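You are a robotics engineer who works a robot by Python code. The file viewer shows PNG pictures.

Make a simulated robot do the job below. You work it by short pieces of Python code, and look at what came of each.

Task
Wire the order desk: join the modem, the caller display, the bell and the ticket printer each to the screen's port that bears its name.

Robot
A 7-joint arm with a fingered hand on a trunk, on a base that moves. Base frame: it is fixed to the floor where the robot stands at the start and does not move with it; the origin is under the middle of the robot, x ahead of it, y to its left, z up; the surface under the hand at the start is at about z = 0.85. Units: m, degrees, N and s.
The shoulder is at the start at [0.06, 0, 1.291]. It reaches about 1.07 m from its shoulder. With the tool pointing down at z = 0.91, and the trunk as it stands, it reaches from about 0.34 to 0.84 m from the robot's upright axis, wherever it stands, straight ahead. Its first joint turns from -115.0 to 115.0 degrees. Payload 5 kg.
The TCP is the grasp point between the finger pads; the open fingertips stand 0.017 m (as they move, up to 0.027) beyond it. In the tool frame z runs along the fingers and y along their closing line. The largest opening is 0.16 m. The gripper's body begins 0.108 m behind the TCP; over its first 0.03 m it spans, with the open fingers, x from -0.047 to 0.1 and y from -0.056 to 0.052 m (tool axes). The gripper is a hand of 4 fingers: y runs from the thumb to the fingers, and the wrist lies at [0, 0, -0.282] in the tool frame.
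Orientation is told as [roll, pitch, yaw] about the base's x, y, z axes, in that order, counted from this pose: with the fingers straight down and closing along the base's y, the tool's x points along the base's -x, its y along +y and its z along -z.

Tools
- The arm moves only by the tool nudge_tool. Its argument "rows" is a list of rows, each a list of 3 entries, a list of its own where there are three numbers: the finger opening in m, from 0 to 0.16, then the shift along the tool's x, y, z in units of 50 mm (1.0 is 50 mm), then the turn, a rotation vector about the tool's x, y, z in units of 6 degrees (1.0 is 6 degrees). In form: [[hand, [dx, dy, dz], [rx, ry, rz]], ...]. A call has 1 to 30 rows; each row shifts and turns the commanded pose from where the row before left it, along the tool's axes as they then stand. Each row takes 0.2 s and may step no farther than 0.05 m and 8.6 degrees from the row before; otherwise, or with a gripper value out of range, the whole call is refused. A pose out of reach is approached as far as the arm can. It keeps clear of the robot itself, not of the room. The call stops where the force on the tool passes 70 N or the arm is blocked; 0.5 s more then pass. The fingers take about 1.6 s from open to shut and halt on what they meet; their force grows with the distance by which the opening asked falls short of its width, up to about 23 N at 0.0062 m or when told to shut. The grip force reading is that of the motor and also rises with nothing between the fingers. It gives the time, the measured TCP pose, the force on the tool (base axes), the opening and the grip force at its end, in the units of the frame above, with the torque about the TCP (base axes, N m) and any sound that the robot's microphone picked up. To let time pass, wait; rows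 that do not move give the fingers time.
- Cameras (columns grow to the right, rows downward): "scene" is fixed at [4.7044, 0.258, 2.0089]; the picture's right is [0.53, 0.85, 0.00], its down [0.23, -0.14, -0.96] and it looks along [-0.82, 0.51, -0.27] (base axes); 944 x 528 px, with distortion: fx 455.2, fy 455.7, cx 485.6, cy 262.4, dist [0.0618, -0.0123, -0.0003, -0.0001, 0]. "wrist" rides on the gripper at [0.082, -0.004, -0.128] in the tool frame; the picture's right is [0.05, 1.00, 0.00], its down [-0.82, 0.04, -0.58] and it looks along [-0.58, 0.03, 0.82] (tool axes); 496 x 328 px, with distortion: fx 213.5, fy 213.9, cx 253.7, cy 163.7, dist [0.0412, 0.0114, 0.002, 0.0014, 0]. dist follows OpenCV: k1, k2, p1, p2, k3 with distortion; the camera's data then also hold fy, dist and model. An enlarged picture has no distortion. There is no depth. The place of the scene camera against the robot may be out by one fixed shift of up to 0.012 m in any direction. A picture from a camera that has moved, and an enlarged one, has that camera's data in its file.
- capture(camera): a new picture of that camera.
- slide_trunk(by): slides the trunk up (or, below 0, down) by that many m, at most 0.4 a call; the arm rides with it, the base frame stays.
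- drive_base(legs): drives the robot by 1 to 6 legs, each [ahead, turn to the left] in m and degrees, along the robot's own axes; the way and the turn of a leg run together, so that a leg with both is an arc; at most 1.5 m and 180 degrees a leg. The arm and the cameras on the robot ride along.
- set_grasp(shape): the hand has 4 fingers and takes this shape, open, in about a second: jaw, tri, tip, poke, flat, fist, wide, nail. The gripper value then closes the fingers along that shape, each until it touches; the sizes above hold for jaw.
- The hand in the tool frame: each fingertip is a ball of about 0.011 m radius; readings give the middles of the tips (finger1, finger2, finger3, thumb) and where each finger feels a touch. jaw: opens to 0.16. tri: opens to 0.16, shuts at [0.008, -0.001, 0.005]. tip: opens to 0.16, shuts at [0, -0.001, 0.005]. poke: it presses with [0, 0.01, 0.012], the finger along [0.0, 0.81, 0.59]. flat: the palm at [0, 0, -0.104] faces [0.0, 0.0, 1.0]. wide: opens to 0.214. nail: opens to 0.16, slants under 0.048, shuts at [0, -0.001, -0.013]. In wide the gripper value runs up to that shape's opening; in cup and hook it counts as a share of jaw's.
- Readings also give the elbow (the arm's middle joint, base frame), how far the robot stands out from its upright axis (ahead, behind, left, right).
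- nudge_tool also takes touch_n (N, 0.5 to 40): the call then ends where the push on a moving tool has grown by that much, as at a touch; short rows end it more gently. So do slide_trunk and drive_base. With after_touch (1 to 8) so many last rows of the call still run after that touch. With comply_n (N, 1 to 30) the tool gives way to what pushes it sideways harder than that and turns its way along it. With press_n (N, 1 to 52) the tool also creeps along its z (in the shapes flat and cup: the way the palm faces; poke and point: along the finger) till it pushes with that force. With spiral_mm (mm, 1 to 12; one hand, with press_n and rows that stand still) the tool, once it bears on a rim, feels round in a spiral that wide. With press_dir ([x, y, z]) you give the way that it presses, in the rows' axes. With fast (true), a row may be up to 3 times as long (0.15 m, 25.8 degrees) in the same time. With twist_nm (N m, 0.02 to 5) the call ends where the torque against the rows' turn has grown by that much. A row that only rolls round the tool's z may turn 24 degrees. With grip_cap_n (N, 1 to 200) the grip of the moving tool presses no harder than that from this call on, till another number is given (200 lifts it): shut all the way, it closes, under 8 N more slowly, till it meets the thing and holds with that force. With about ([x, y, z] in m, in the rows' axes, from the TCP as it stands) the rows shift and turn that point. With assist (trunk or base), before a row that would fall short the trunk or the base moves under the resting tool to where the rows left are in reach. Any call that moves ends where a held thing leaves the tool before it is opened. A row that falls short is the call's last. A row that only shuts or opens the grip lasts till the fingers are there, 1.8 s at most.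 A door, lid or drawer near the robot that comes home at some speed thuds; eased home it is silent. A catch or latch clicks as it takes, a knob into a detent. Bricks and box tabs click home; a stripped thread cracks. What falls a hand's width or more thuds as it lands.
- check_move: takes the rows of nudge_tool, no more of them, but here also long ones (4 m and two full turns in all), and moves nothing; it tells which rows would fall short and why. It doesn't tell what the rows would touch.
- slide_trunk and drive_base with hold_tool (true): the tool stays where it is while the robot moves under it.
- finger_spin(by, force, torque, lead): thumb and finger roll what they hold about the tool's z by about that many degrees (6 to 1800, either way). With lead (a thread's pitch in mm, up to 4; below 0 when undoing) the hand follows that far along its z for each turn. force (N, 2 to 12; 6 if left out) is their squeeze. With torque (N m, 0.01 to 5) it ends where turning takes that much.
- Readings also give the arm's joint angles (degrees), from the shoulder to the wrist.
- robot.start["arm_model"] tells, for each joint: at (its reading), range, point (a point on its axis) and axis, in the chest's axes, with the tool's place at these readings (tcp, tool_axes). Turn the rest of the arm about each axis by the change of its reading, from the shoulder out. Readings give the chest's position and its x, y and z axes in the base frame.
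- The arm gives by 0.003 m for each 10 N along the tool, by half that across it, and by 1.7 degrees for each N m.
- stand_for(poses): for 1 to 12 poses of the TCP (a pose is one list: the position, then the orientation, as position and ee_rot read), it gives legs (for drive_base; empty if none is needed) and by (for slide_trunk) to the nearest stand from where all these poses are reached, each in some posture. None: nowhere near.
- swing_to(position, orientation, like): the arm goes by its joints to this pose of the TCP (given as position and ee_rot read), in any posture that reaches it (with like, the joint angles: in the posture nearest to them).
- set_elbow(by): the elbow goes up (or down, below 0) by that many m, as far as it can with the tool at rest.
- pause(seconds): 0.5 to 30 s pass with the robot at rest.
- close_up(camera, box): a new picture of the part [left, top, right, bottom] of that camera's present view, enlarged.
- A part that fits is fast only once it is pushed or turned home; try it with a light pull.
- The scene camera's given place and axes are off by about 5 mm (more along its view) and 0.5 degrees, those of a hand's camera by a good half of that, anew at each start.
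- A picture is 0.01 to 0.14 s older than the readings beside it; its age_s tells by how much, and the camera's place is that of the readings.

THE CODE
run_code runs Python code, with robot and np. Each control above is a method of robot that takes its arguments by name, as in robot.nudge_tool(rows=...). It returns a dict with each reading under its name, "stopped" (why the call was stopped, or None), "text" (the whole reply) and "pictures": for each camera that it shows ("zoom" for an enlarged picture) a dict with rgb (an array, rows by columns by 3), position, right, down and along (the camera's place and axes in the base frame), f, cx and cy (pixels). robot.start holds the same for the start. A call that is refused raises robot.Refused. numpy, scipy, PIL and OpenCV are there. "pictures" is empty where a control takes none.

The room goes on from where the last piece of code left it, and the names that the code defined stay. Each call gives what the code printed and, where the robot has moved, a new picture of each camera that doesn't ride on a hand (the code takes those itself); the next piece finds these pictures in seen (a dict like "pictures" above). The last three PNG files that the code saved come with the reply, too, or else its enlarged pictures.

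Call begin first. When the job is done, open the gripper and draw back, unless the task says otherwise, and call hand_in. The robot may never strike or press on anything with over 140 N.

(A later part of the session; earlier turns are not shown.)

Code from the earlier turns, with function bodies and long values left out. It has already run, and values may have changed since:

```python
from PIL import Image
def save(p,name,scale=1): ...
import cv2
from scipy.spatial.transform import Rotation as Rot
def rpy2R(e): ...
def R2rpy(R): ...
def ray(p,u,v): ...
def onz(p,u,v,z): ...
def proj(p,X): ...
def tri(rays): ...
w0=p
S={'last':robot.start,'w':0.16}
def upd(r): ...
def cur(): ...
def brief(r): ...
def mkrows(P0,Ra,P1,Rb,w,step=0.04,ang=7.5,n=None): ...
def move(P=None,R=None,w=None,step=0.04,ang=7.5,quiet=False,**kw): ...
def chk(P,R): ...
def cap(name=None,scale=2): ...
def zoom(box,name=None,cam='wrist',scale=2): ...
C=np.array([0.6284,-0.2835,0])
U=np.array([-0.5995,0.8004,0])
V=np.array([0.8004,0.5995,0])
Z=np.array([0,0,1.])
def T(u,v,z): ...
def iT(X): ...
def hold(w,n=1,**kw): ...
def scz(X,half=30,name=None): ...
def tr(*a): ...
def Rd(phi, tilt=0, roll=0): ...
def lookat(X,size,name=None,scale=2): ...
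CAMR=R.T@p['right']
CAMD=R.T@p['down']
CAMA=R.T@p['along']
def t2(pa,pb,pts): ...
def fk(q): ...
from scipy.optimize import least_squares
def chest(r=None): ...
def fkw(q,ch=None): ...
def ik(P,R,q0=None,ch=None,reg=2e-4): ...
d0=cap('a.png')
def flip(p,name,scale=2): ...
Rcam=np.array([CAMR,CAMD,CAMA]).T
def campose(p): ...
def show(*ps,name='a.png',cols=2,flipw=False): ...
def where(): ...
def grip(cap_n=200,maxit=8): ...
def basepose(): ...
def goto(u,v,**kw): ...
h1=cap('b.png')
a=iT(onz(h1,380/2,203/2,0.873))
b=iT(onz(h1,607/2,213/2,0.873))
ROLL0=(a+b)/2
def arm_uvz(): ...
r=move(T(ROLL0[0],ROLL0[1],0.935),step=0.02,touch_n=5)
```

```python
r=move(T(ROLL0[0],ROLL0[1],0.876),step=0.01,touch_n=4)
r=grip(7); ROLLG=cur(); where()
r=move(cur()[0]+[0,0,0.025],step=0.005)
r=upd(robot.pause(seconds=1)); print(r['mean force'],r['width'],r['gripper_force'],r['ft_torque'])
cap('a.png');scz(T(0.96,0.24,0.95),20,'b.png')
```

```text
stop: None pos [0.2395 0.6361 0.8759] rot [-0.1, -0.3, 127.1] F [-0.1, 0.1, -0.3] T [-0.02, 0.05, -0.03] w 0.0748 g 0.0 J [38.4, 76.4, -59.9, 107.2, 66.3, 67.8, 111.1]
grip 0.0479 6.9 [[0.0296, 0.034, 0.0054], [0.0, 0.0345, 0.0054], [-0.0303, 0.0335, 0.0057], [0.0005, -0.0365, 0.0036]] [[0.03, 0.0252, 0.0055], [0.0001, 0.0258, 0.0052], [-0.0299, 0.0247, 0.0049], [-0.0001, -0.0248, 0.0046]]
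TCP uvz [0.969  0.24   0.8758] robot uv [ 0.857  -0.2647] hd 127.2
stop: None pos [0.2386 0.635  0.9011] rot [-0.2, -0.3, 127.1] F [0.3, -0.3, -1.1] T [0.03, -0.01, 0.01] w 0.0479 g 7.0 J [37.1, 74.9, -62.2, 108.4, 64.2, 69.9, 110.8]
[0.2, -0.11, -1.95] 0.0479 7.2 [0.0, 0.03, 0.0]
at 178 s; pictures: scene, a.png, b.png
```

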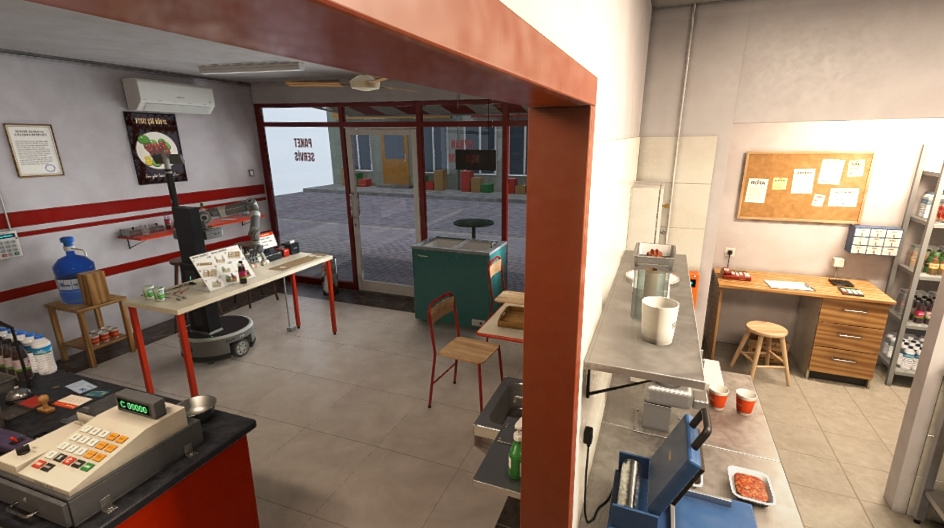

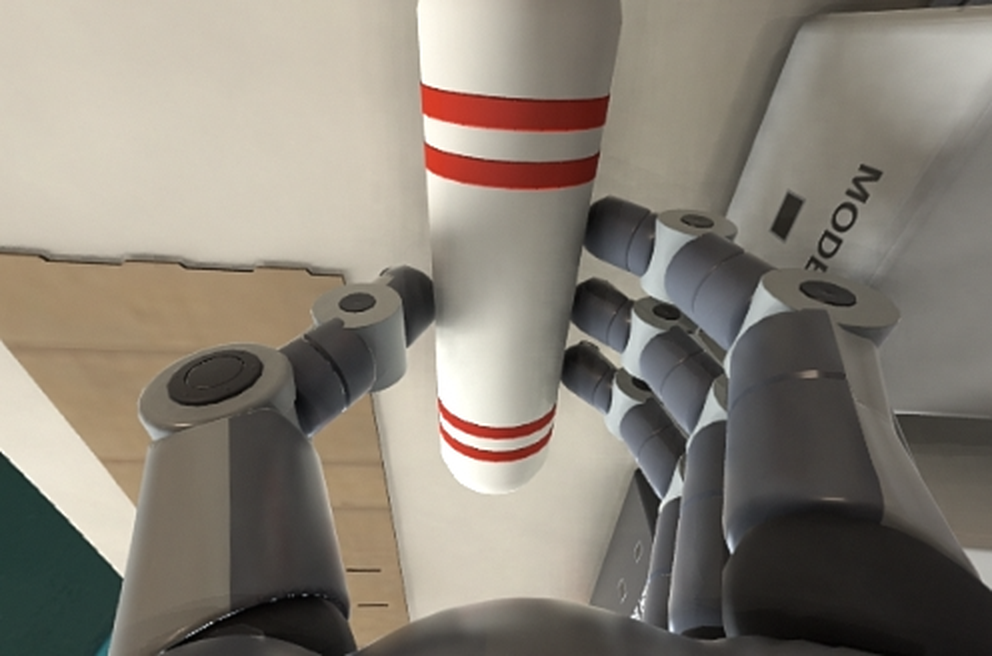

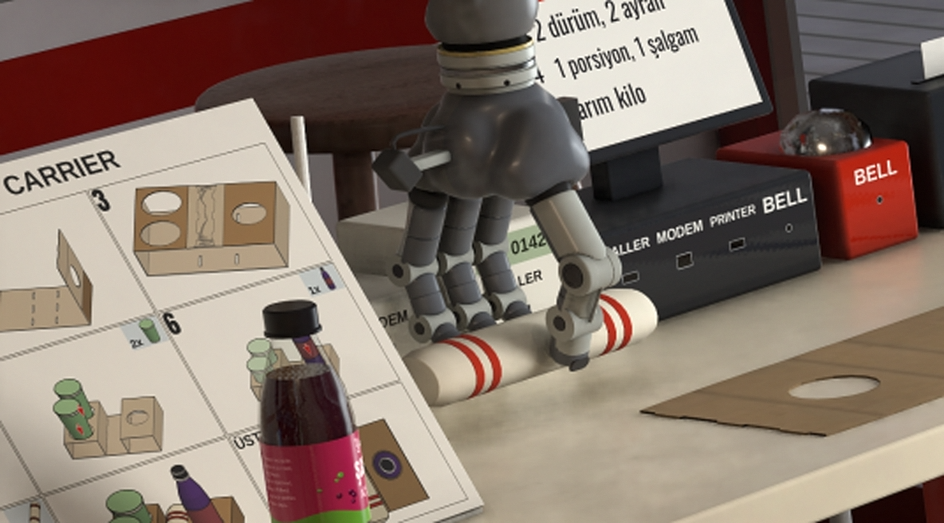

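```python
r=move(T(0.969,0.445,0.905),step=0.02)
r=move(T(0.86,0.445,0.895),step=0.015,touch_n=5)
r=move(T(0.86,0.445,0.870),step=0.003,touch_n=2.5)
r=upd(robot.pause(seconds=0.6)); print(r['mean force']); where(); arm_uvz()
cap('a.png');scz(T(0.86,0.44,0.92),20,'b.png')
```

```text
stop: None pos [0.4062 0.7595 0.9034] rot [0.0, -0.3, 127.3] F [-0.4, -0.4, -1.9] T [0.02, 0.0, 0.03] w 0.0479 g 6.9 J [60.4, 86.8, -65.2, 56.9, 48.7, 84.8, 131.8]
stop: None pos [0.4686 0.6698 0.8958] rot [-0.1, -0.3, 127.2] F [-0.2, 1.4, -1.7] T [-0.01, 0.03, -0.02] w 0.0479 g 7.1 J [68.8, 85.6, -63.7, 58.3, 47.9, 83.5, 123.1]
stop: stopped in row 9: the force on the tool changed by as much as was asked; the commanded pose now lies on the row's line, as far along as the tool got pos [0.4694 0.6722 0.8758] rot [-0.1, -0.2, 127.2] F [0.3, 0.4, -1.3] T [-0.04, 0.02, -0.02] w 0.048 g 7.0 J [69.8, 87.6, -63.1, 56.0, 48.8, 82.3, 124.5]
[-0.12, 0.13, -1.39]
TCP uvz [0.8602 0.4458 0.8758] robot uv [ 0.857  -0.2647] hd 127.2
elbow [1.0207 0.1091 1.2834] wrist [0.8583 0.4464 1.1571]
at 189 s; pictures: scene, a.png, b.png
```

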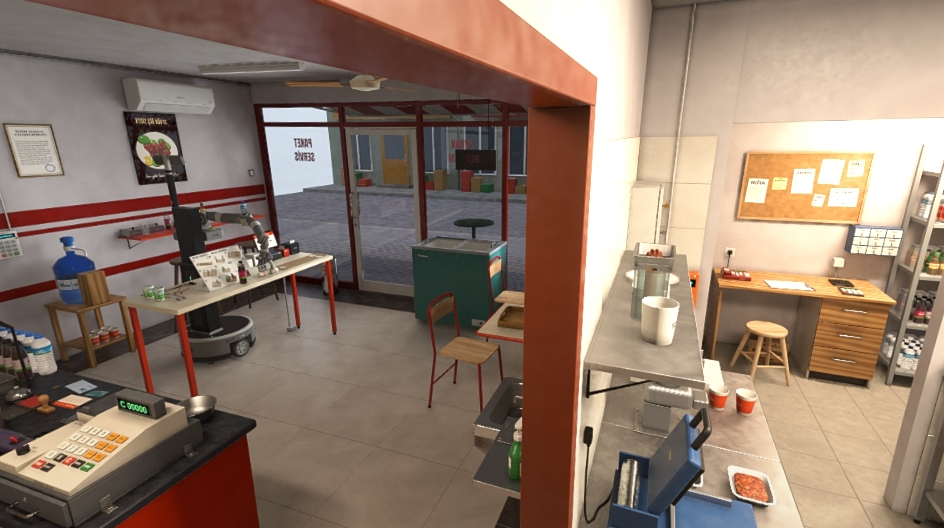

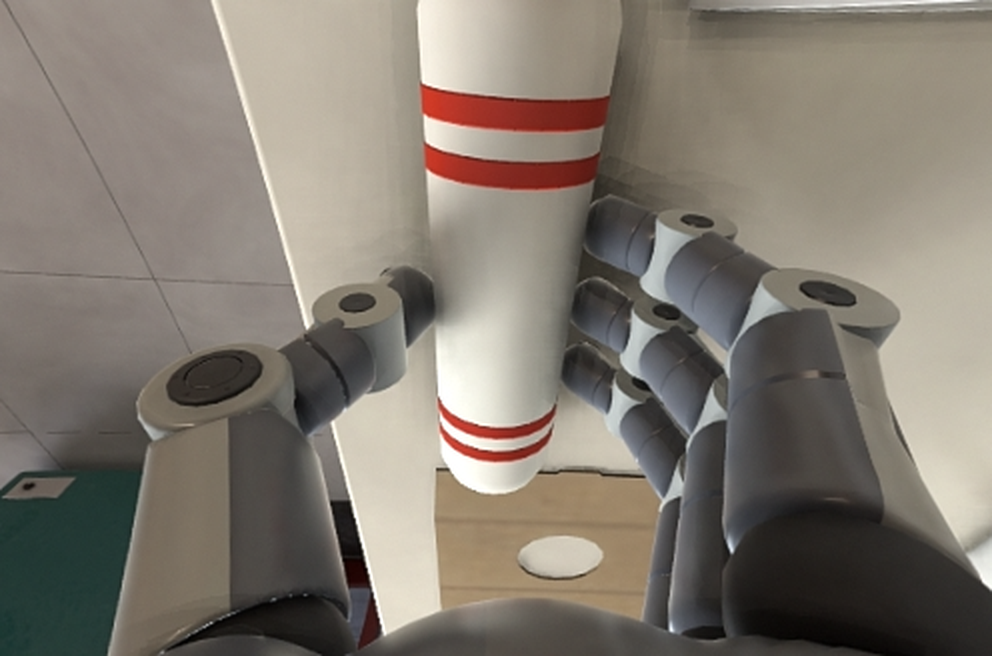

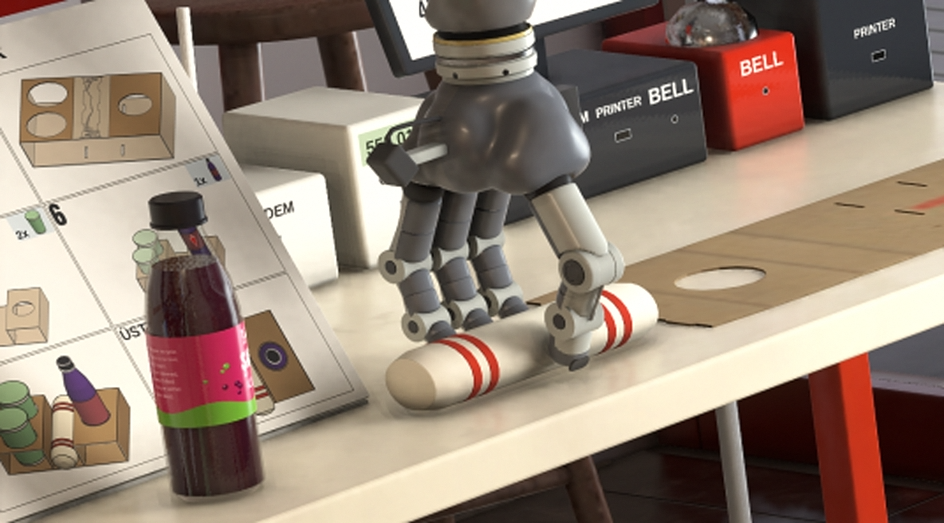

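```python
r=move(cur()[0]-[0,0,0.0008]); ROLLP=cur()
r=hold(0.054,4); r=hold(0.062,3); r=hold(0.072,3); brief(r)
p1=cap(); r=upd(robot.pause(seconds=4)); p2=cap(); print(r.get('touch'))
show(p1,p2)
```

```text
stop: None pos [0.4693 0.6717 0.8757] rot [-0.2, -0.2, 127.2] F [0.2, 0.4, -0.2] T [0.03, -0.05, 0.01] w 0.0483 g 7.0 J [69.7, 87.5, -63.1, 56.2, 48.9, 82.2, 124.4]
stop: None pos [0.4694 0.6719 0.8754] rot [-0.1, -0.2, 127.2] F [0.5, -0.1, 0.3] T [0.01, -0.02, 0.0] w 0.0711 g 0.0 J [69.8, 87.6, -63.1, 56.0, 48.9, 82.2, 124.5]
None
at 197 s; pictures: scene, a.png
```

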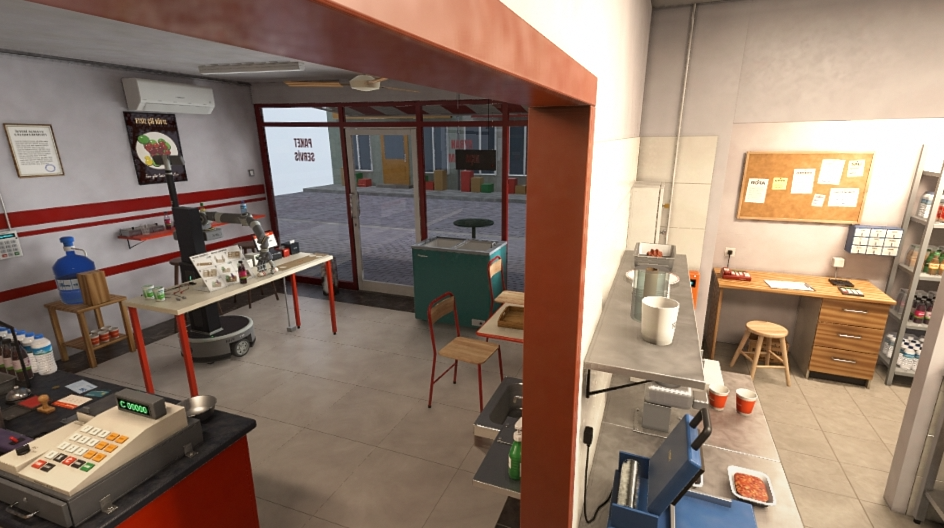

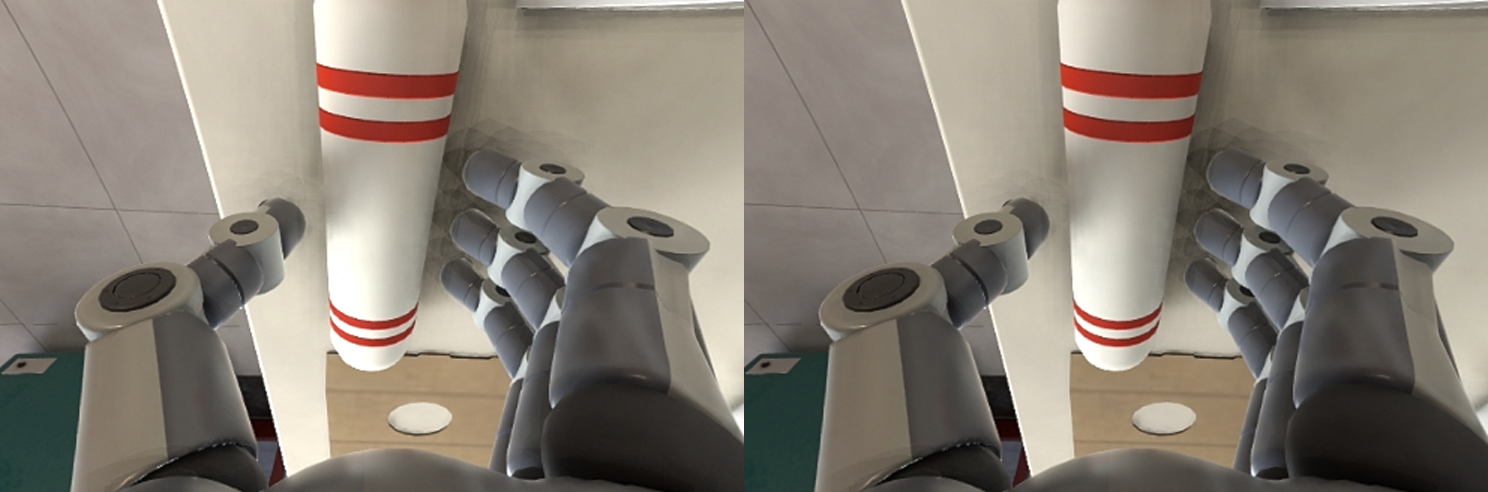

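```python
r=move(cur()[0]+[0,0,0.07],step=0.015)
r=move(T(0.98,0.36,1.02))
r=move(T(1.15,0.30,1.03),Rd(-180,0)); arm_uvz()
r=upd(robot.set_grasp(shape='tip')); r=hold(0.03)
r=upd(robot.set_elbow(by=0.08)); brief(r); arm_uvz()
r=move(T(1.19,0.26,0.95),Rd(-180,38)); arm_uvz()
m1=cap('a.png');scz(T(1.19,0.3,1.05),40,'b.png')
```

```text
stop: None pos [0.4696 0.6751 0.945 ] rot [-0.2, -0.2, 127.2] F [-1.1, 0.1, -0.3] T [0.02, 0.01, -0.01] w 0.0712 g 0.1 J [68.2, 81.4, -64.5, 59.3, 43.8, 87.0, 122.2]
stop: None pos [0.3296 0.7166 1.0203] rot [-0.4, -0.2, 127.2] F [-1.2, 0.6, -0.1] T [-0.04, -0.01, 0.0] w 0.0712 g 0.0 J [45.3, 69.7, -69.1, 85.2, 42.5, 85.5, 122.1]
stop: None pos [0.1791 0.8164 1.0321] rot [0.2, -0.1, -143.1] F [-0.5, 0.8, -0.4] T [-0.01, -0.01, 0.01] w 0.0712 g 0.0 J [34.7, 55.1, -51.3, 88.8, 28.0, 70.5, 61.9]
elbow [ 1.1742 -0.0554  1.4881] wrist [1.1507 0.2987 1.3143]
stop: None pos [0.1794 0.8164 1.0318] rot [0.2, -0.1, -143.2] F [-0.1, -0.5, 0.3] T [0.03, -0.01, -0.01] w 0.0286 g 0.0 J [59.9, 43.3, -11.7, 88.7, -4.9, 57.5, 89.8]
elbow [ 1.0599 -0.0103  1.542 ] wrist [1.1506 0.2993 1.3139]
stop: None pos [0.1223 0.8237 0.9468] rot [0.1, -38.2, -143.2] F [-0.5, 0.6, 0.5] T [0.0, -0.04, 0.07] w 0.0286 g 0.1 J [66.9, 79.2, -6.8, 39.4, -22.9, 121.9, 64.6]
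elbow [1.0679 0.0902 1.3205] wrist [1.1898 0.4339 1.1686]
at 210 s; pictures: scene, a.png, b.png
```

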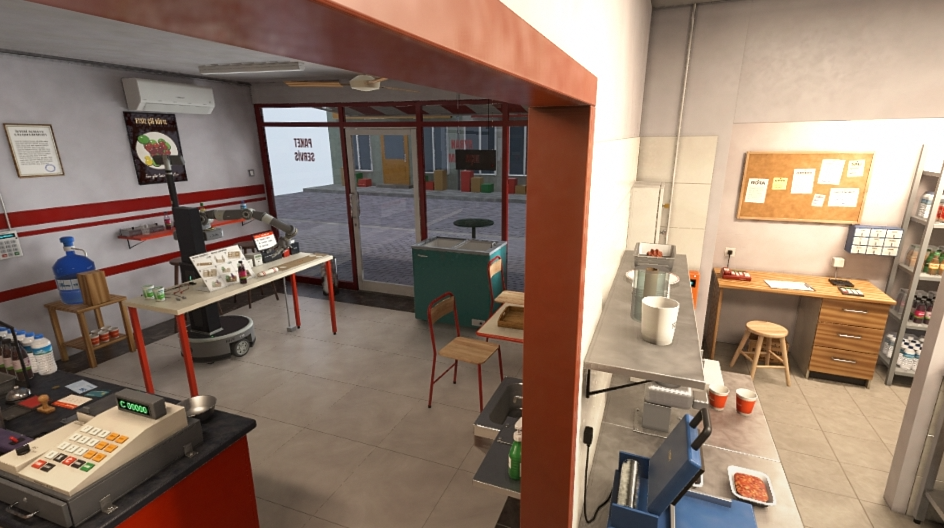

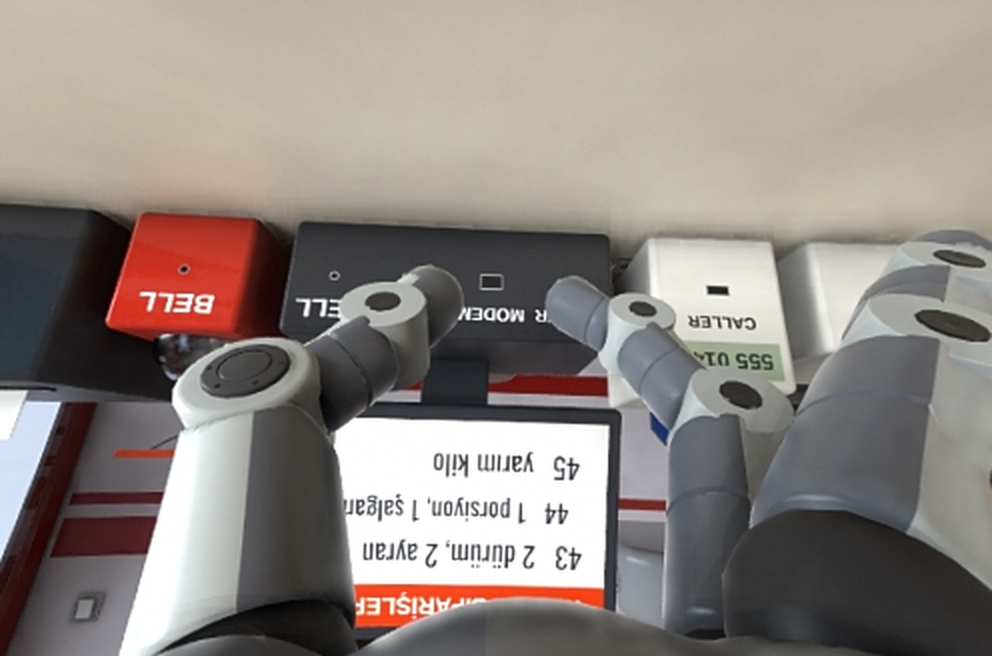

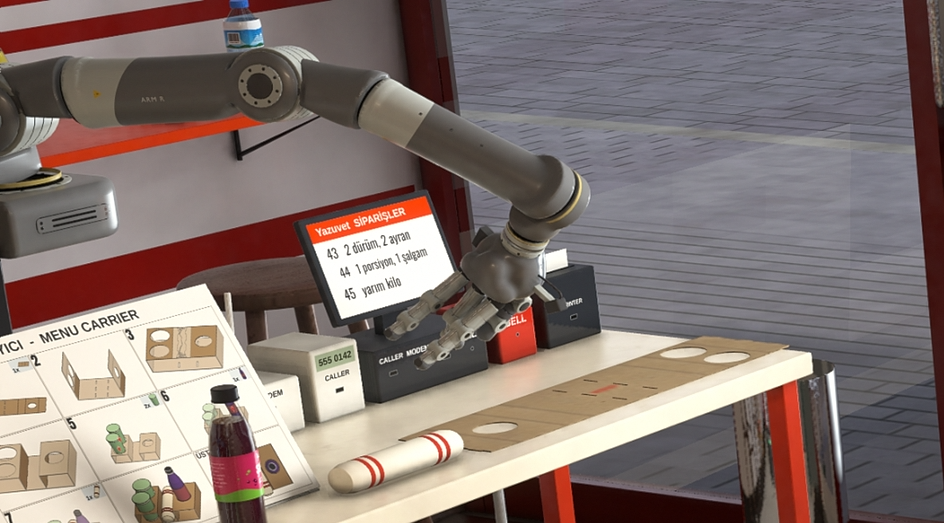

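```python
PORT=dict(modem=[0.935,0.152,0.894],caller=[1.052,0.152,0.894],sC=[1.147,0.153,0.894],sM=[1.195,0.153,0.894],sP=[1.243,0.153,0.894],sB=[1.291,0.153,0.894],bell=[1.385,0.153,0.894],printer=[1.495,0.153,0.894])
def camnow():
    P,R=cur()
    return dict(position=P+R@np.array([0.082,-0.004,-0.128]),right=R@CAMR,down=R@CAMD,along=R@CAMA,f=213.5,fy=213.9,cx=253.7,cy=163.7,dist=w0['dist'])
def projN(p,X):
    X=np.asarray(X,float)-p['position']; z=X@p['along']
    return np.stack([p['cx']+p['f']*(X@p['right'])/z,p['cy']+p['f']*(X@p['down'])/z],-1)
def rect(p,O,ex,ey,hw,hh,res=0.0001):
    xs=np.arange(-hw,hw,res)+res/2; ys=np.arange(-hh,hh,res)+res/2
    X=O+xs[None,:,None]*ex+ys[:,None,None]*ey
    m=projN(p,X).astype('float32')
    return cv2.remap(np.asarray(p['rgb']).astype('uint8'),m[...,0],m[...,1],cv2.INTER_CUBIC)
views=[]
def snap(names):
    r=upd(robot.pause(seconds=0.5)); vw=dict(r=r,z={})
    for n in names:
        c=proj(camnow(),T(*PORT[n]))
        if 110<c[0]<390 and 30<c[1]<270: vw['z'][n]=lookat(T(*PORT[n]),55)
    views.append(vw); return vw
names=['modem','caller','sC','sM','sP','sB']
hold(0.16)
for (u,v,zz,ph,tl,ro) in [(1.21,0.235,0.915,-180,38,0),(1.10,0.235,0.915,-180,38,0),(0.99,0.235,0.915,-180,38,0),(1.02,0.23,0.98,-180,5,0),(1.2,0.23,0.98,-180,5,0),(1.16,0.27,0.97,-210,20,0),(1.1,0.27,0.97,-150,20,0),(1.15,0.27,0.97,-180,25,20),(1.12,0.27,0.97,-180,25,-20)]:
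    r=move(T(u,v,zz),Rd(ph,tl,ro),quiet=True,step=0.03,ang=6); vw=snap(names); print(r['stopped'],iT(cur()[0]),list(vw['z']))
tiles=[]
for vw in views:
    row=[rect(vw['z'][n],T(*PORT[n]),U,-Z,0.016,0.011,0.0002) if n in vw['z'] else np.zeros((110,160,3),'uint8') for n in names]
    tiles.append(np.hstack(row))
Image.fromarray(np.vstack(tiles)).save('a.png')
```

```text
None [1.2098 0.2348 0.916 ] ['sC', 'sM', 'sP', 'sB']
None [1.0985 0.2338 0.9135] ['caller', 'sC', 'sM', 'sP']
None [0.9926 0.2337 0.9144] ['modem', 'caller']
None [1.0197 0.2325 0.9814] ['modem', 'caller', 'sC']
None [1.1989 0.2299 0.9798] ['caller', 'sC', 'sM', 'sP', 'sB']
None [1.1621 0.2693 0.9724] ['sC', 'sM', 'sP', 'sB']
None [1.0981 0.2702 0.9693] ['modem', 'caller', 'sC', 'sM']
None [1.1508 0.2703 0.9685] ['modem', 'caller', 'sC', 'sM', 'sP', 'sB']
None [1.1222 0.2696 0.9706] ['caller', 'sC', 'sM', 'sP', 'sB']
at 230 s; pictures: scene, a.png
```

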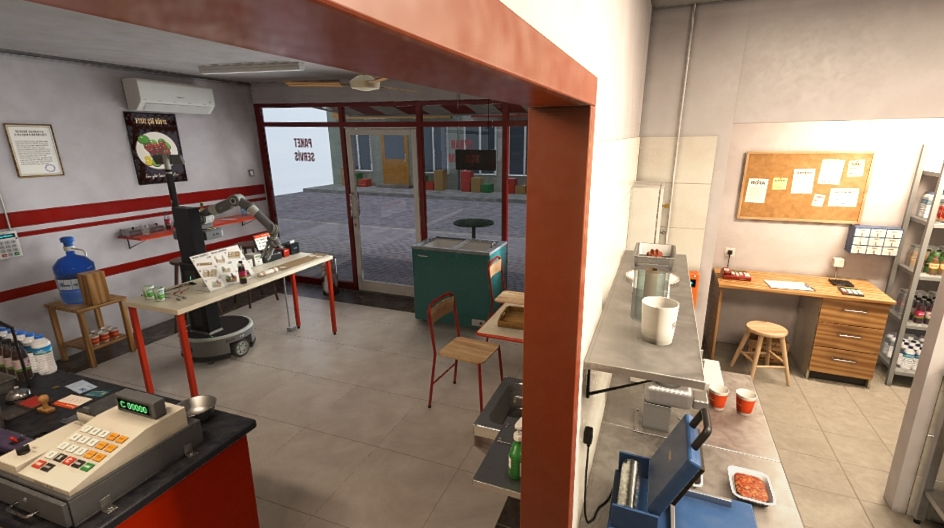

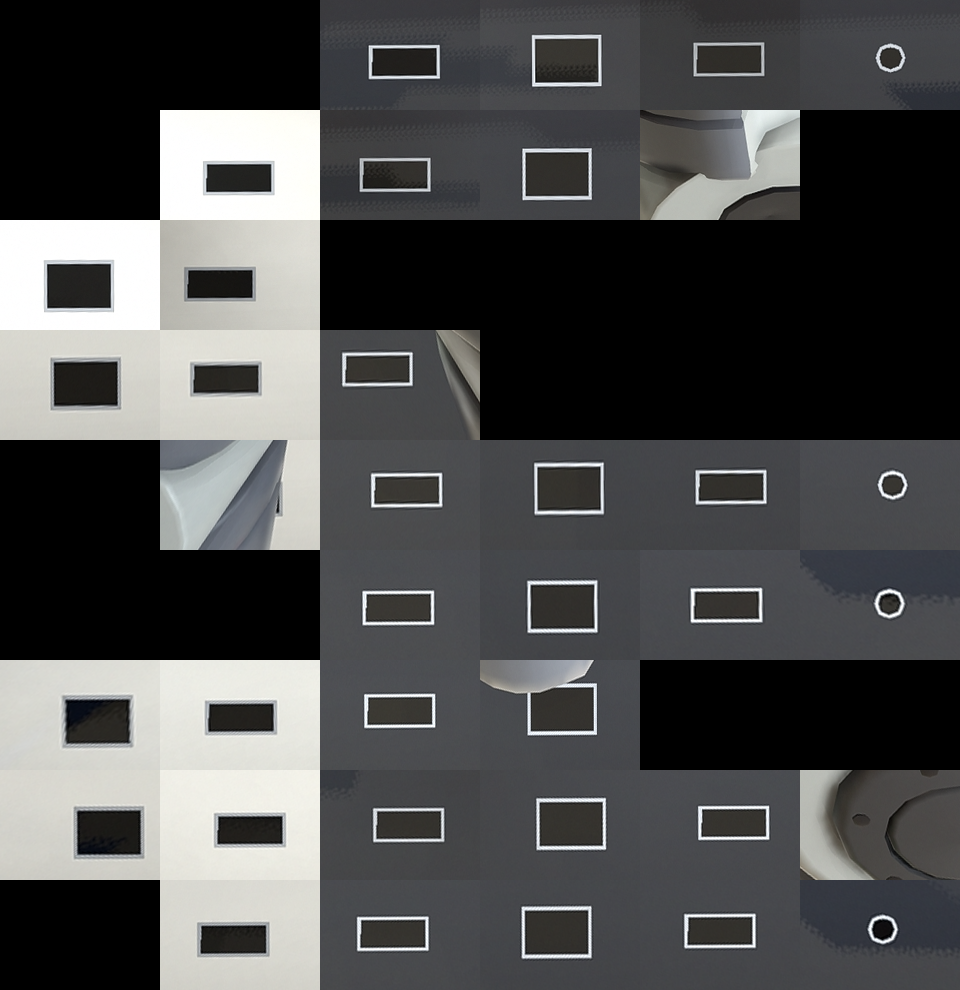

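```python
SIZE=dict(modem=(12.5,8.9),sM=(12.5,8.9),caller=(12.8,5.4),sC=(12.8,5.4),sP=(12.8,5.4),printer=(12.8,5.4),sB=(4.3,4.3),bell=(4.3,4.3))
def findport(p,n,O=None,hw=0.016,hh=0.011,res=0.0001):
    O=T(*PORT[n]) if O is None else O
    im=rect(p,O,U,-Z,hw,hh,res); g=cv2.GaussianBlur(im.astype('float32').mean(2),(0,0),1)
    w,h=SIZE[n]; k=0.001/res; W=int((w+1.3)*k)|1; H=int((h+1.3)*k)|1
    yy,xx=np.mgrid[:H,:W]; xx=(xx-W//2)/k; yy=(yy-H//2)/k
    if n in('sB','bell'): d=np.hypot(xx,yy)-w/2
    else: d=np.maximum(abs(xx)-w/2,abs(yy)-h/2)
    t=np.clip(0.5+d/0.3,0,1).astype('float32')
    if n in('sB','bell'): t=t*(d<0.7).astype('float32')
    m=cv2.matchTemplate(g,t,cv2.TM_CCOEFF_NORMED); _,sc_,_,(x,y)=cv2.minMaxLoc(m)
    X=O+U*((x+W//2+0.5)*res-hw)-Z*((y+H//2+0.5)*res-hh)
    return X,sc_
obs=[]
for i,vw in enumerate(views):
    for n,p in vw['z'].items():
        X,s=findport(p,n)
        if s>0.75: obs.append((i,n,p,projN(p,X)))
        print(i,n,iT(X),round(s,2))
def resid(x,full=False):
    dc=x[:3]; dR=Rot.from_rotvec(x[3:6]).as_matrix(); pts=x[6:6+18].reshape(6,3); off=x[24:].reshape(-1,6); out=[]
    for i,n,p,uv in obs:
        c,Rc=campose(p); R=Rc@Rcam.T
        c2=c+R@dc+off[i,:3]; Rc2=Rot.from_rotvec(off[i,3:]).as_matrix()@R@dR@Rcam
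        Y=Rc2.T@(T(*pts[names.index(n)])-c2)
        out+=list((Y[:2]/Y[2]-(uv-[p['cx'],p['cy']])/p['f'])*Y[2]/0.0001)
    if full: return np.array(out)
    return np.r_[out,(off[:,:3]/0.0006).ravel(),(off[:,3:]/0.0012).ravel(),dc/0.003,x[3:6]/0.005]
x0=np.r_[np.zeros(6),np.array([PORT[n] for n in names]).ravel(),np.zeros(6*len(views))]
s=least_squares(resid,x0,x_scale=0.001); print('dc',s.x[:3],'dR deg',np.degrees(s.x[3:6])); print(s.x[6:24].reshape(6,3)); print(np.std(resid(s.x,True))); print(s.x[24:].reshape(-1,6))
print('sd',np.sqrt(np.diag(np.linalg.inv(s.jac.T@s.jac)))[:9])
show(rect(views[0]['z']['sC'],T(*PORT['sC']),U,-Z,0.012,0.008,0.00004),rect(views[2]['z']['caller'],T(*PORT['caller']),U,-Z,0.012,0.008,0.00004),rect(views[0]['z']['sM'],T(*PORT['sM']),U,-Z,0.012,0.008,0.00004),rect(views[1]['z']['caller'],T(*PORT['caller']),U,-Z,0.012,0.008,0.00004))
```

```text
0 sC [1.1479 0.153  0.8926] 0.98
0 sM [1.1964 0.153  0.8929] 0.96
0 sP [1.2449 0.153  0.8931] 0.98
0 sB [1.2932 0.153  0.8934] 0.92
1 caller [1.0518 0.152  0.8913] 0.99
1 sC [1.1461 0.153  0.8921] 0.98
1 sM [1.1945 0.153  0.8921] 0.97
1 sP [1.2427 0.153  0.8938] 0.39
2 modem [0.9348 0.152  0.8918] 0.98
2 caller [1.0481 0.152  0.8921] 0.99
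3 modem [0.9362 0.152  0.8942] 0.97
3 caller [1.0493 0.152  0.8952] 0.98
3 sC [1.1426 0.153  0.8972] 0.97
4 caller [1.0521 0.152  0.8863] 0.38
4 sC [1.1484 0.153  0.895 ] 0.98
4 sM [1.1969 0.153  0.8952] 0.96
4 sP [1.2453 0.153  0.8956] 0.98
4 sB [1.2936 0.153  0.896 ] 0.93
5 sC [1.1468 0.153  0.8934] 0.98
5 sM [1.1955 0.153  0.8937] 0.97
5 sP [1.2444 0.153  0.894 ] 0.98
5 sB [1.293  0.153  0.8942] 0.91
6 modem [0.9386 0.152  0.8928] 0.96
6 caller [1.0523 0.152  0.8934] 0.98
6 sC [1.147  0.153  0.8949] 0.98
6 sM [1.1955 0.153  0.8952] 0.93
7 modem [0.9408 0.152  0.8924] 0.98
7 caller [1.0541 0.152  0.893 ] 0.99
7 sC [1.1488 0.153  0.894 ] 0.98
7 sM [1.1973 0.153  0.8942] 0.97
7 sP [1.2458 0.153  0.8944] 0.98
7 sB [1.2872 0.153  0.8942] 0.37
8 caller [1.0508 0.152  0.8931] 0.97
8 sC [1.1457 0.153  0.8942] 0.98
8 sM [1.1944 0.153  0.8946] 0.97
8 sP [1.2431 0.153  0.8948] 0.98
8 sB [1.2916 0.153  0.8952] 0.92
dc [ 0.0009  0.0008 -0.0014] dR deg [-0.1434  0.0108  0.0638]
[[0.9329 0.1488 0.8906]
 [1.0489 0.1484 0.8906]
 [1.1457 0.1482 0.8907]
 [1.1956 0.1481 0.8908]
 [1.2455 0.1483 0.891 ]
 [1.2952 0.1482 0.8912]]
0.2142947170900657
[[-0.0004  0.0006 -0.0003  0.0002 -0.0003 -0.0008]
 [ 0.0005 -0.0001  0.0004  0.0002  0.0005  0.0005]
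 [-0.0002  0.0006 -0.0001  0.0004  0.     -0.0005]
 [ 0.      0.0001 -0.      0.     -0.0001 -0.0004]
 [-0.0006 -0.0003  0.0003 -0.0004  0.0006 -0.0001]
 [-0.0001 -0.0002 -0.     -0.0002  0.0001  0.0004]
 [ 0.0001 -0.0004  0.     -0.0008 -0.0004 -0.0002]
 [ 0.001  -0.0002  0.      0.     -0.0005  0.0015]
 [-0.0004 -0.0001 -0.0002  0.0001  0.0001 -0.0005]]
sd [0.0008 0.0009 0.0009 0.0021 0.0019 0.0023 0.001  0.0009 0.0009]
at 230 s; pictures: a.png
```

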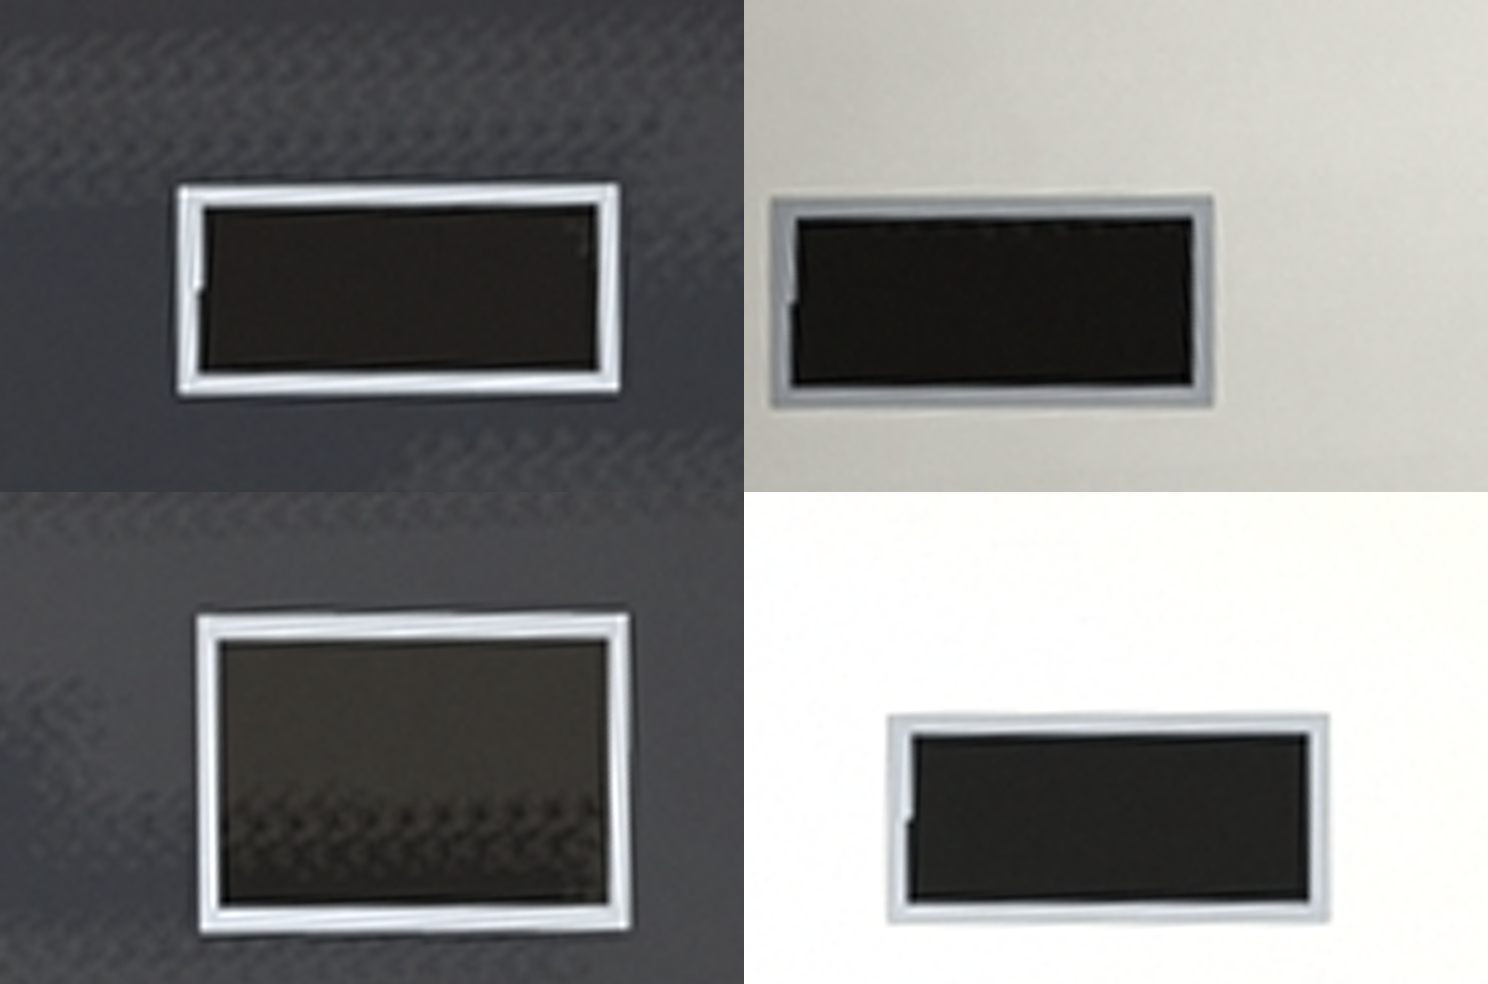

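```python
DC=s.x[:3].copy(); DR=Rot.from_rotvec(s.x[3:6]).as_matrix()
for i,n in enumerate(names): PORT[n]=list(s.x[6:24].reshape(6,3)[i])
PORT['bell']=[1.39,0.1483,0.891];PORT['printer']=[1.50,0.1483,0.891]
CAMP=np.array([0.082,-0.004,-0.128])+DC; CAMM=DR@Rcam
def fix(p):
    # corrected camera; pose is the mean of the picture's pose and the arm reading
    q=dict(p); c,Rc=campose(p); Rt=Rc@Rcam.T; Pt=c-Rt@np.array([0.082,-0.004,-0.128]); P,R=cur()
    if np.linalg.norm(P-Pt)<0.004: Pt=(P+Pt)/2
    q['P']=Pt;q['R']=Rt; M=Rt@CAMM
    q['position']=Pt+Rt@CAMP;q['right'],q['down'],q['along']=M.T
    return q
def cap(name=None,scale=2):
    p=fix(robot.capture(camera='wrist')['pictures']['wrist'])
    if name: save(p,name,scale)
    return p
def zoom(box,name=None,cam='wrist',scale=2):
    p=robot.close_up(camera=cam,box=[float(b) for b in box])['pictures']['zoom']
    if cam=='wrist': p=fix(p)
    if name: save(p,name,scale if cam=='wrist' else 1)
    return p
def chain(pts,n=3):
    out=[]
    for a,b in zip(pts[:-1],pts[1:]):
        for t in np.arange(n)/n: out.append(np.array(a)*(1-t)+np.array(b)*t)
    return out+[np.array(pts[-1])]
def handS(w,shape='tip'):
    h=w/2; parts={}
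    parts['thumb']=chain([(0,-h-.013,.004,.013),(0,-h*.8-.036,-.02,.015),(0,-h*.35-.063,-.055,.017),(0,-.04,-.115,.018)])
    f=lambda x:chain([(x,h+.011,.006,.011),(x,h*.8+.028,-.02,.012),(x,h*.55+.04,-.055,.013),(x,.03,-.11,.013)])
    idle=lambda x:chain([(x,.125,-.014,.011),(x,.095,-.035,.012),(x,.065,-.062,.013),(x,.03,-.11,.013)])
    parts['f2']=f(0); parts['f1']=(idle if shape=='tip' else f)(.03); parts['f3']=(idle if shape=='tip' else f)(-.03)
    parts['palm']=[(a,b,-.135,.032) for a in(-.018,.018) for b in(-.026,.024)]+[(0,0,-.19,.04),(0,0,-.24,.045),(0,0,-.282,.056)]
    parts['cam']=[(.084,-.004,-.128,.021)]
    return {k:np.array(v,float) for k,v in parts.items()}
BOX=dict(modem=[.885,.98,.03,.1485,.85,.927],ant1=[.973,.984,.03,.045,.9,1.04],ant2=[.883,.894,.03,.048,.9,1.04],caller=[1.008,1.09,.03,.1485,.85,.962],sbase=[1.115,1.327,.03,.1485,.85,.93],
 bell=[1.352,1.425,.04,.1485,.85,.965],printer=[1.445,1.56,.03,.1485,.85,.975],paper=[1.46,1.54,.06,.1,.95,1.0],scr1=[1.105,1.345,.07,.11,.94,1.03],scr2=[1.105,1.345,.03,.085,1.03,1.11],
 bottle=[.572,.628,.432,.488,.85,1.04],wrap=[.758,.962,.42,.47,.85,.9],cup1=[.02,.095,.085,.16,.85,.955],cup2=[.06,.135,.19,.265,.85,.955])
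for i in range(8):
    z0=.85+i*.0335; BOX['sign%d'%i]=[.345,.782,.405-(z0+.0335-.85)*.56-.004,.405-(z0-.85)*.56+.003,z0,z0+.0335]
for i in range(6):
    z0=.85+i*.035
    for uu in(.425,.69): BOX['rib%d_%.2f'%(i,uu)]=[uu-.008,uu+.008,.215+i*.012,.4-i*.02,z0,z0+.035]
MT=np.array([U,V,Z])
def clear(P,R,w=None,shape=None,table=False):
    w=S['w'] if w is None else w; shape=shape or S['last']['shape']; res=[]
    B=np.array(list(BOX.values())); nm=list(BOX)
    for k,s_ in handS(max(w,0.012),shape).items():
        X=(s_[:,:3]@R.T+P-C)@MT.T
        d=np.linalg.norm(np.maximum(np.maximum(B[None,:,0::2]-X[:,None],X[:,None]-B[None,:,1::2]),0),axis=2)-s_[:,3:4]
        i,j=np.unravel_index(d.argmin(),d.shape); res.append((round(d[i,j],4),k,nm[j]))
        if table: res.append((round((X[:,2]-s_[:,3]-0.85).min(),4),k,'table'))
    return sorted(res)
def pathclear(P1,R1,w=None):
    P0,Ra=cur(); rv=Rot.from_matrix(Ra.T@R1).as_rotvec(); n=int(max(np.linalg.norm(P1-P0)/0.01,np.linalg.norm(rv)/0.05))+1
    return min(clear(P0+(P1-P0)*t,Ra@Rot.from_rotvec(rv*t).as_matrix(),w)[0] for t in np.linspace(0,1,n+1)[1:])
def go(u=None,v=None,z=None,R=None,w=None,margin=0.008,**kw):
    P0,Ra=cur(); q=iT(P0); P=T(q[0] if u is None else u,q[1] if v is None else v,q[2] if z is None else z); R=Ra if R is None else R
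    c=pathclear(P,R,max(S['w'],w or 0))
    if c[0]<margin: raise Exception('too close %s'%(c,))
    r=move(P,R,w,quiet=True,**kw); P1,R1=cur()
    err=np.linalg.norm(P1-P); ea=np.degrees(np.linalg.norm(Rot.from_matrix(R.T@R1).as_rotvec()))
    print('go',iT(P1),'clr',c[0],c[1],c[2],'F',r['contact_force'],'J',np.round(r['joint angles']).astype(int).tolist(),('STOP '+r['stopped'][:70]) if r['stopped'] else '',('SHORT %.4f %.1f'%(err,ea)) if err>0.005 or ea>1.5 else '')
    if (err>0.02 or ea>5) and not r['stopped']: raise Exception('fell short')
    return r
go(1.1,0.28,1.08,Rd(-180,0),w=0.06)
go(1.05,0.2,1.2,Rd(-140,0))
go(1.0,0.08,1.22,Rd(-96,0))
r=goto(0.45,-0.268)
go(0.56,0.06,1.2)
go(0.56,0.06,0.95)
b0=cap('a.png'); b0z=lookat(T(0.54,0.14,0.858),90,'b.png')
```

```text
go [1.0962 0.2808 1.0794] clr 0.0906 f3 caller F [-0.1, -0.3, -0.1] J [62, 35, -14, 96, -5, 58, 85]  
go [1.0517 0.199  1.2007] clr 0.1107 thumb scr2 F [-0.1, 0.8, 0.3] J [66, 14, -10, 108, -16, 68, 45]  
go [0.9995 0.0818 1.2196] clr 0.0979 thumb scr2 F [0.3, -0.3, -0.5] J [67, -5, -9, 128, -20, 67, 2]  
legs [[-0.407, 0.0]] None
TCP uvz [0.5902 0.0851 1.2192] robot uv [ 0.4479 -0.2621] hd 126.8
go [0.5621 0.0617 1.1996] clr 0.1037 f1 sign7 F [1.0, 0.1, 0.5] J [69, -8, -12, 134, -19, 64, 0]  
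go [0.5597 0.0574 0.9504] clr 0.0513 f1 sign7 F [0.4, 0.9, -0.1] J [76, 28, -6, 142, 11, 12, -2]
at 241 s; pictures: scene, a.png, b.png
```

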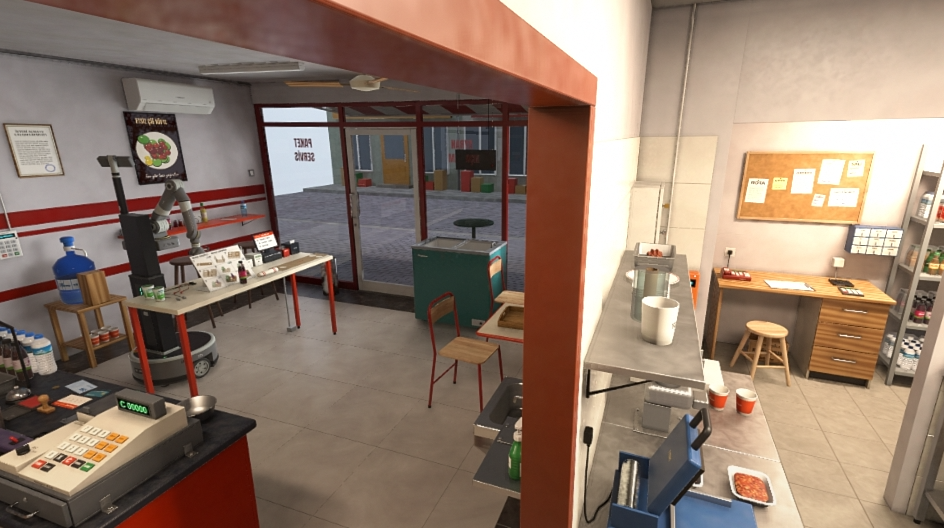

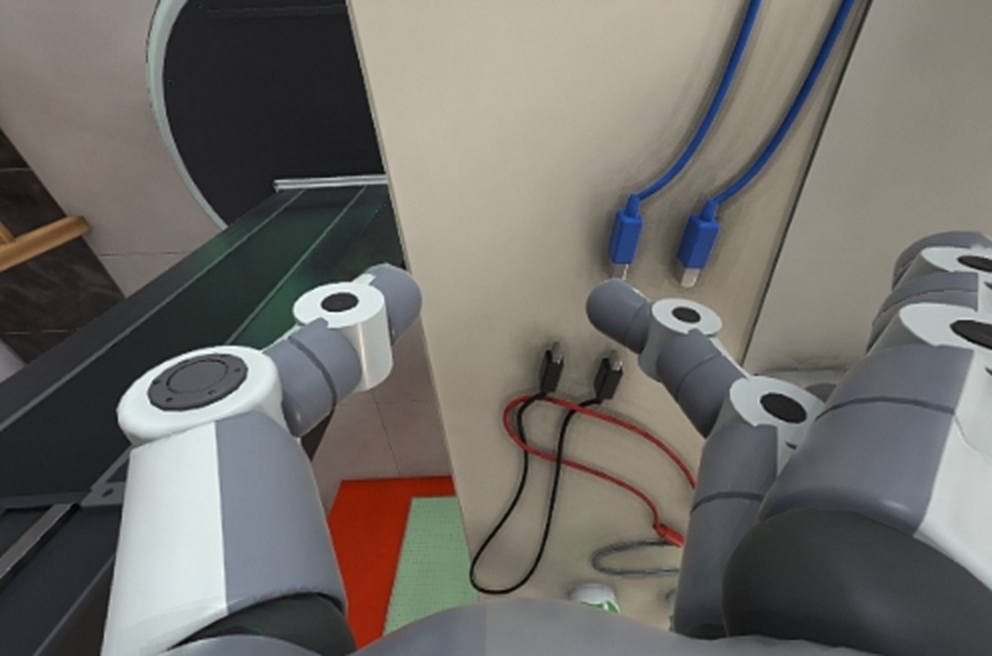

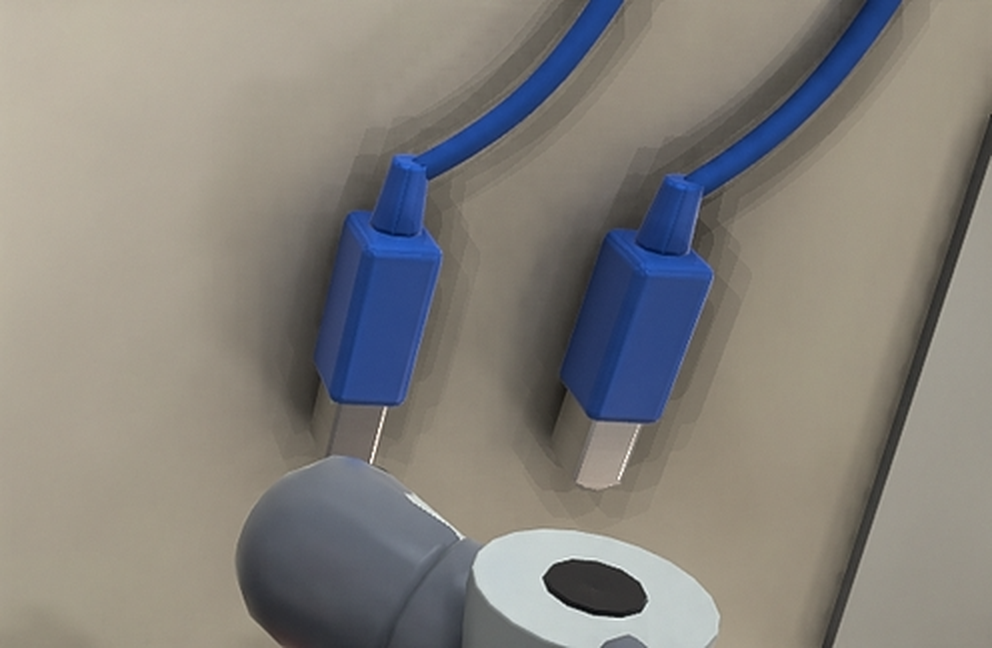

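```python
PL=dict(blue=dict(L=.0255,W=.016,H=.012,tl=.013,tw=.0118,th=.008,rl=.009),usb=dict(L=.0255,W=.017,H=.012,tl=.009,tw=.012,th=.0045,rl=.009))
def boxedges(x0,x1,w,h):
    c=np.array([[x,y,z] for x in(x0,x1) for y in(-w/2,w/2) for z in(-h/2,h/2)])
    return c,[(0,1),(2,3),(4,5),(6,7),(0,2),(1,3),(4,6),(5,7),(0,4),(1,5),(2,6),(3,7)]
def overlay(p,O,Rp,kind,scale=2,im=None,col=(255,255,0)):
    m=PL[kind]
    if im is None: im=cv2.resize(np.asarray(p['rgb']).astype('uint8'),None,fx=scale,fy=scale,interpolation=cv2.INTER_CUBIC)
    for c,e in (boxedges(-m['L']/2,m['L']/2,m['W'],m['H']),boxedges(m['L']/2,m['L']/2+m['tl'],m['tw'],m['th'])):
        q=(projN(p,O+c@Rp.T)+0.5)*scale-0.5
        for a,b in e: cv2.line(im,tuple((q[a]*16).astype(int)),tuple((q[b]*16).astype(int)),col,1,cv2.LINE_AA,4)
    return im
def Rplug(phi,roll=0,pitch=0):
    a=np.radians(phi); d=np.cos(a)*V+np.sin(a)*U; y=np.cross(Z,d)
    return np.array([d,y,Z]).T@Rot.from_euler('yx',[pitch,roll],degrees=True).as_matrix() if pitch==0 else np.array([d,y,Z]).T@Rot.from_euler('YX',[pitch,roll],degrees=True).as_matrix()
def topface(p,rl,rr,fr,fl,h):
    q=np.array([iT(onz(p,(a+.5)/2-.5,(b+.5)/2-.5,ZT+h)) for a,b in(rl,rr,fr,fl)]); c=q.mean(0); d=(q[2]+q[3]-q[0]-q[1])/2
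    phi=np.degrees(np.arctan2(d[0],d[1])); print('centre',c,'phi',round(phi,1),'len',round(np.linalg.norm(d),4),'wid',round(np.linalg.norm((q[1]+q[2]-q[0]-q[3])/2),4)); return c,phi
ZT=0.850
c,ph=topface(b0z,(362,250),(443,254),(404,404),(330,402),0.016)
Image.fromarray(overlay(b0z,T(c[0],c[1],ZT+0.008),Rplug(ph,90),'blue')).save('a.png')
go(c[0],c[1],0.905,Rd(ph,0),w=0.022)
b1=lookat(T(c[0],c[1],0.865),110,'b.png')
```

```text
centre [0.5432 0.1217 0.866 ] phi -96.5 len 0.0241 wid 0.0116
go [0.5433 0.1221 0.9057] clr 0.0553 f3 rib1_0.42 F [-0.4, -0.1, -0.2] J [82, 39, -4, 130, 10, 13, -5]
at 242 s; pictures: scene, a.png, b.png
```

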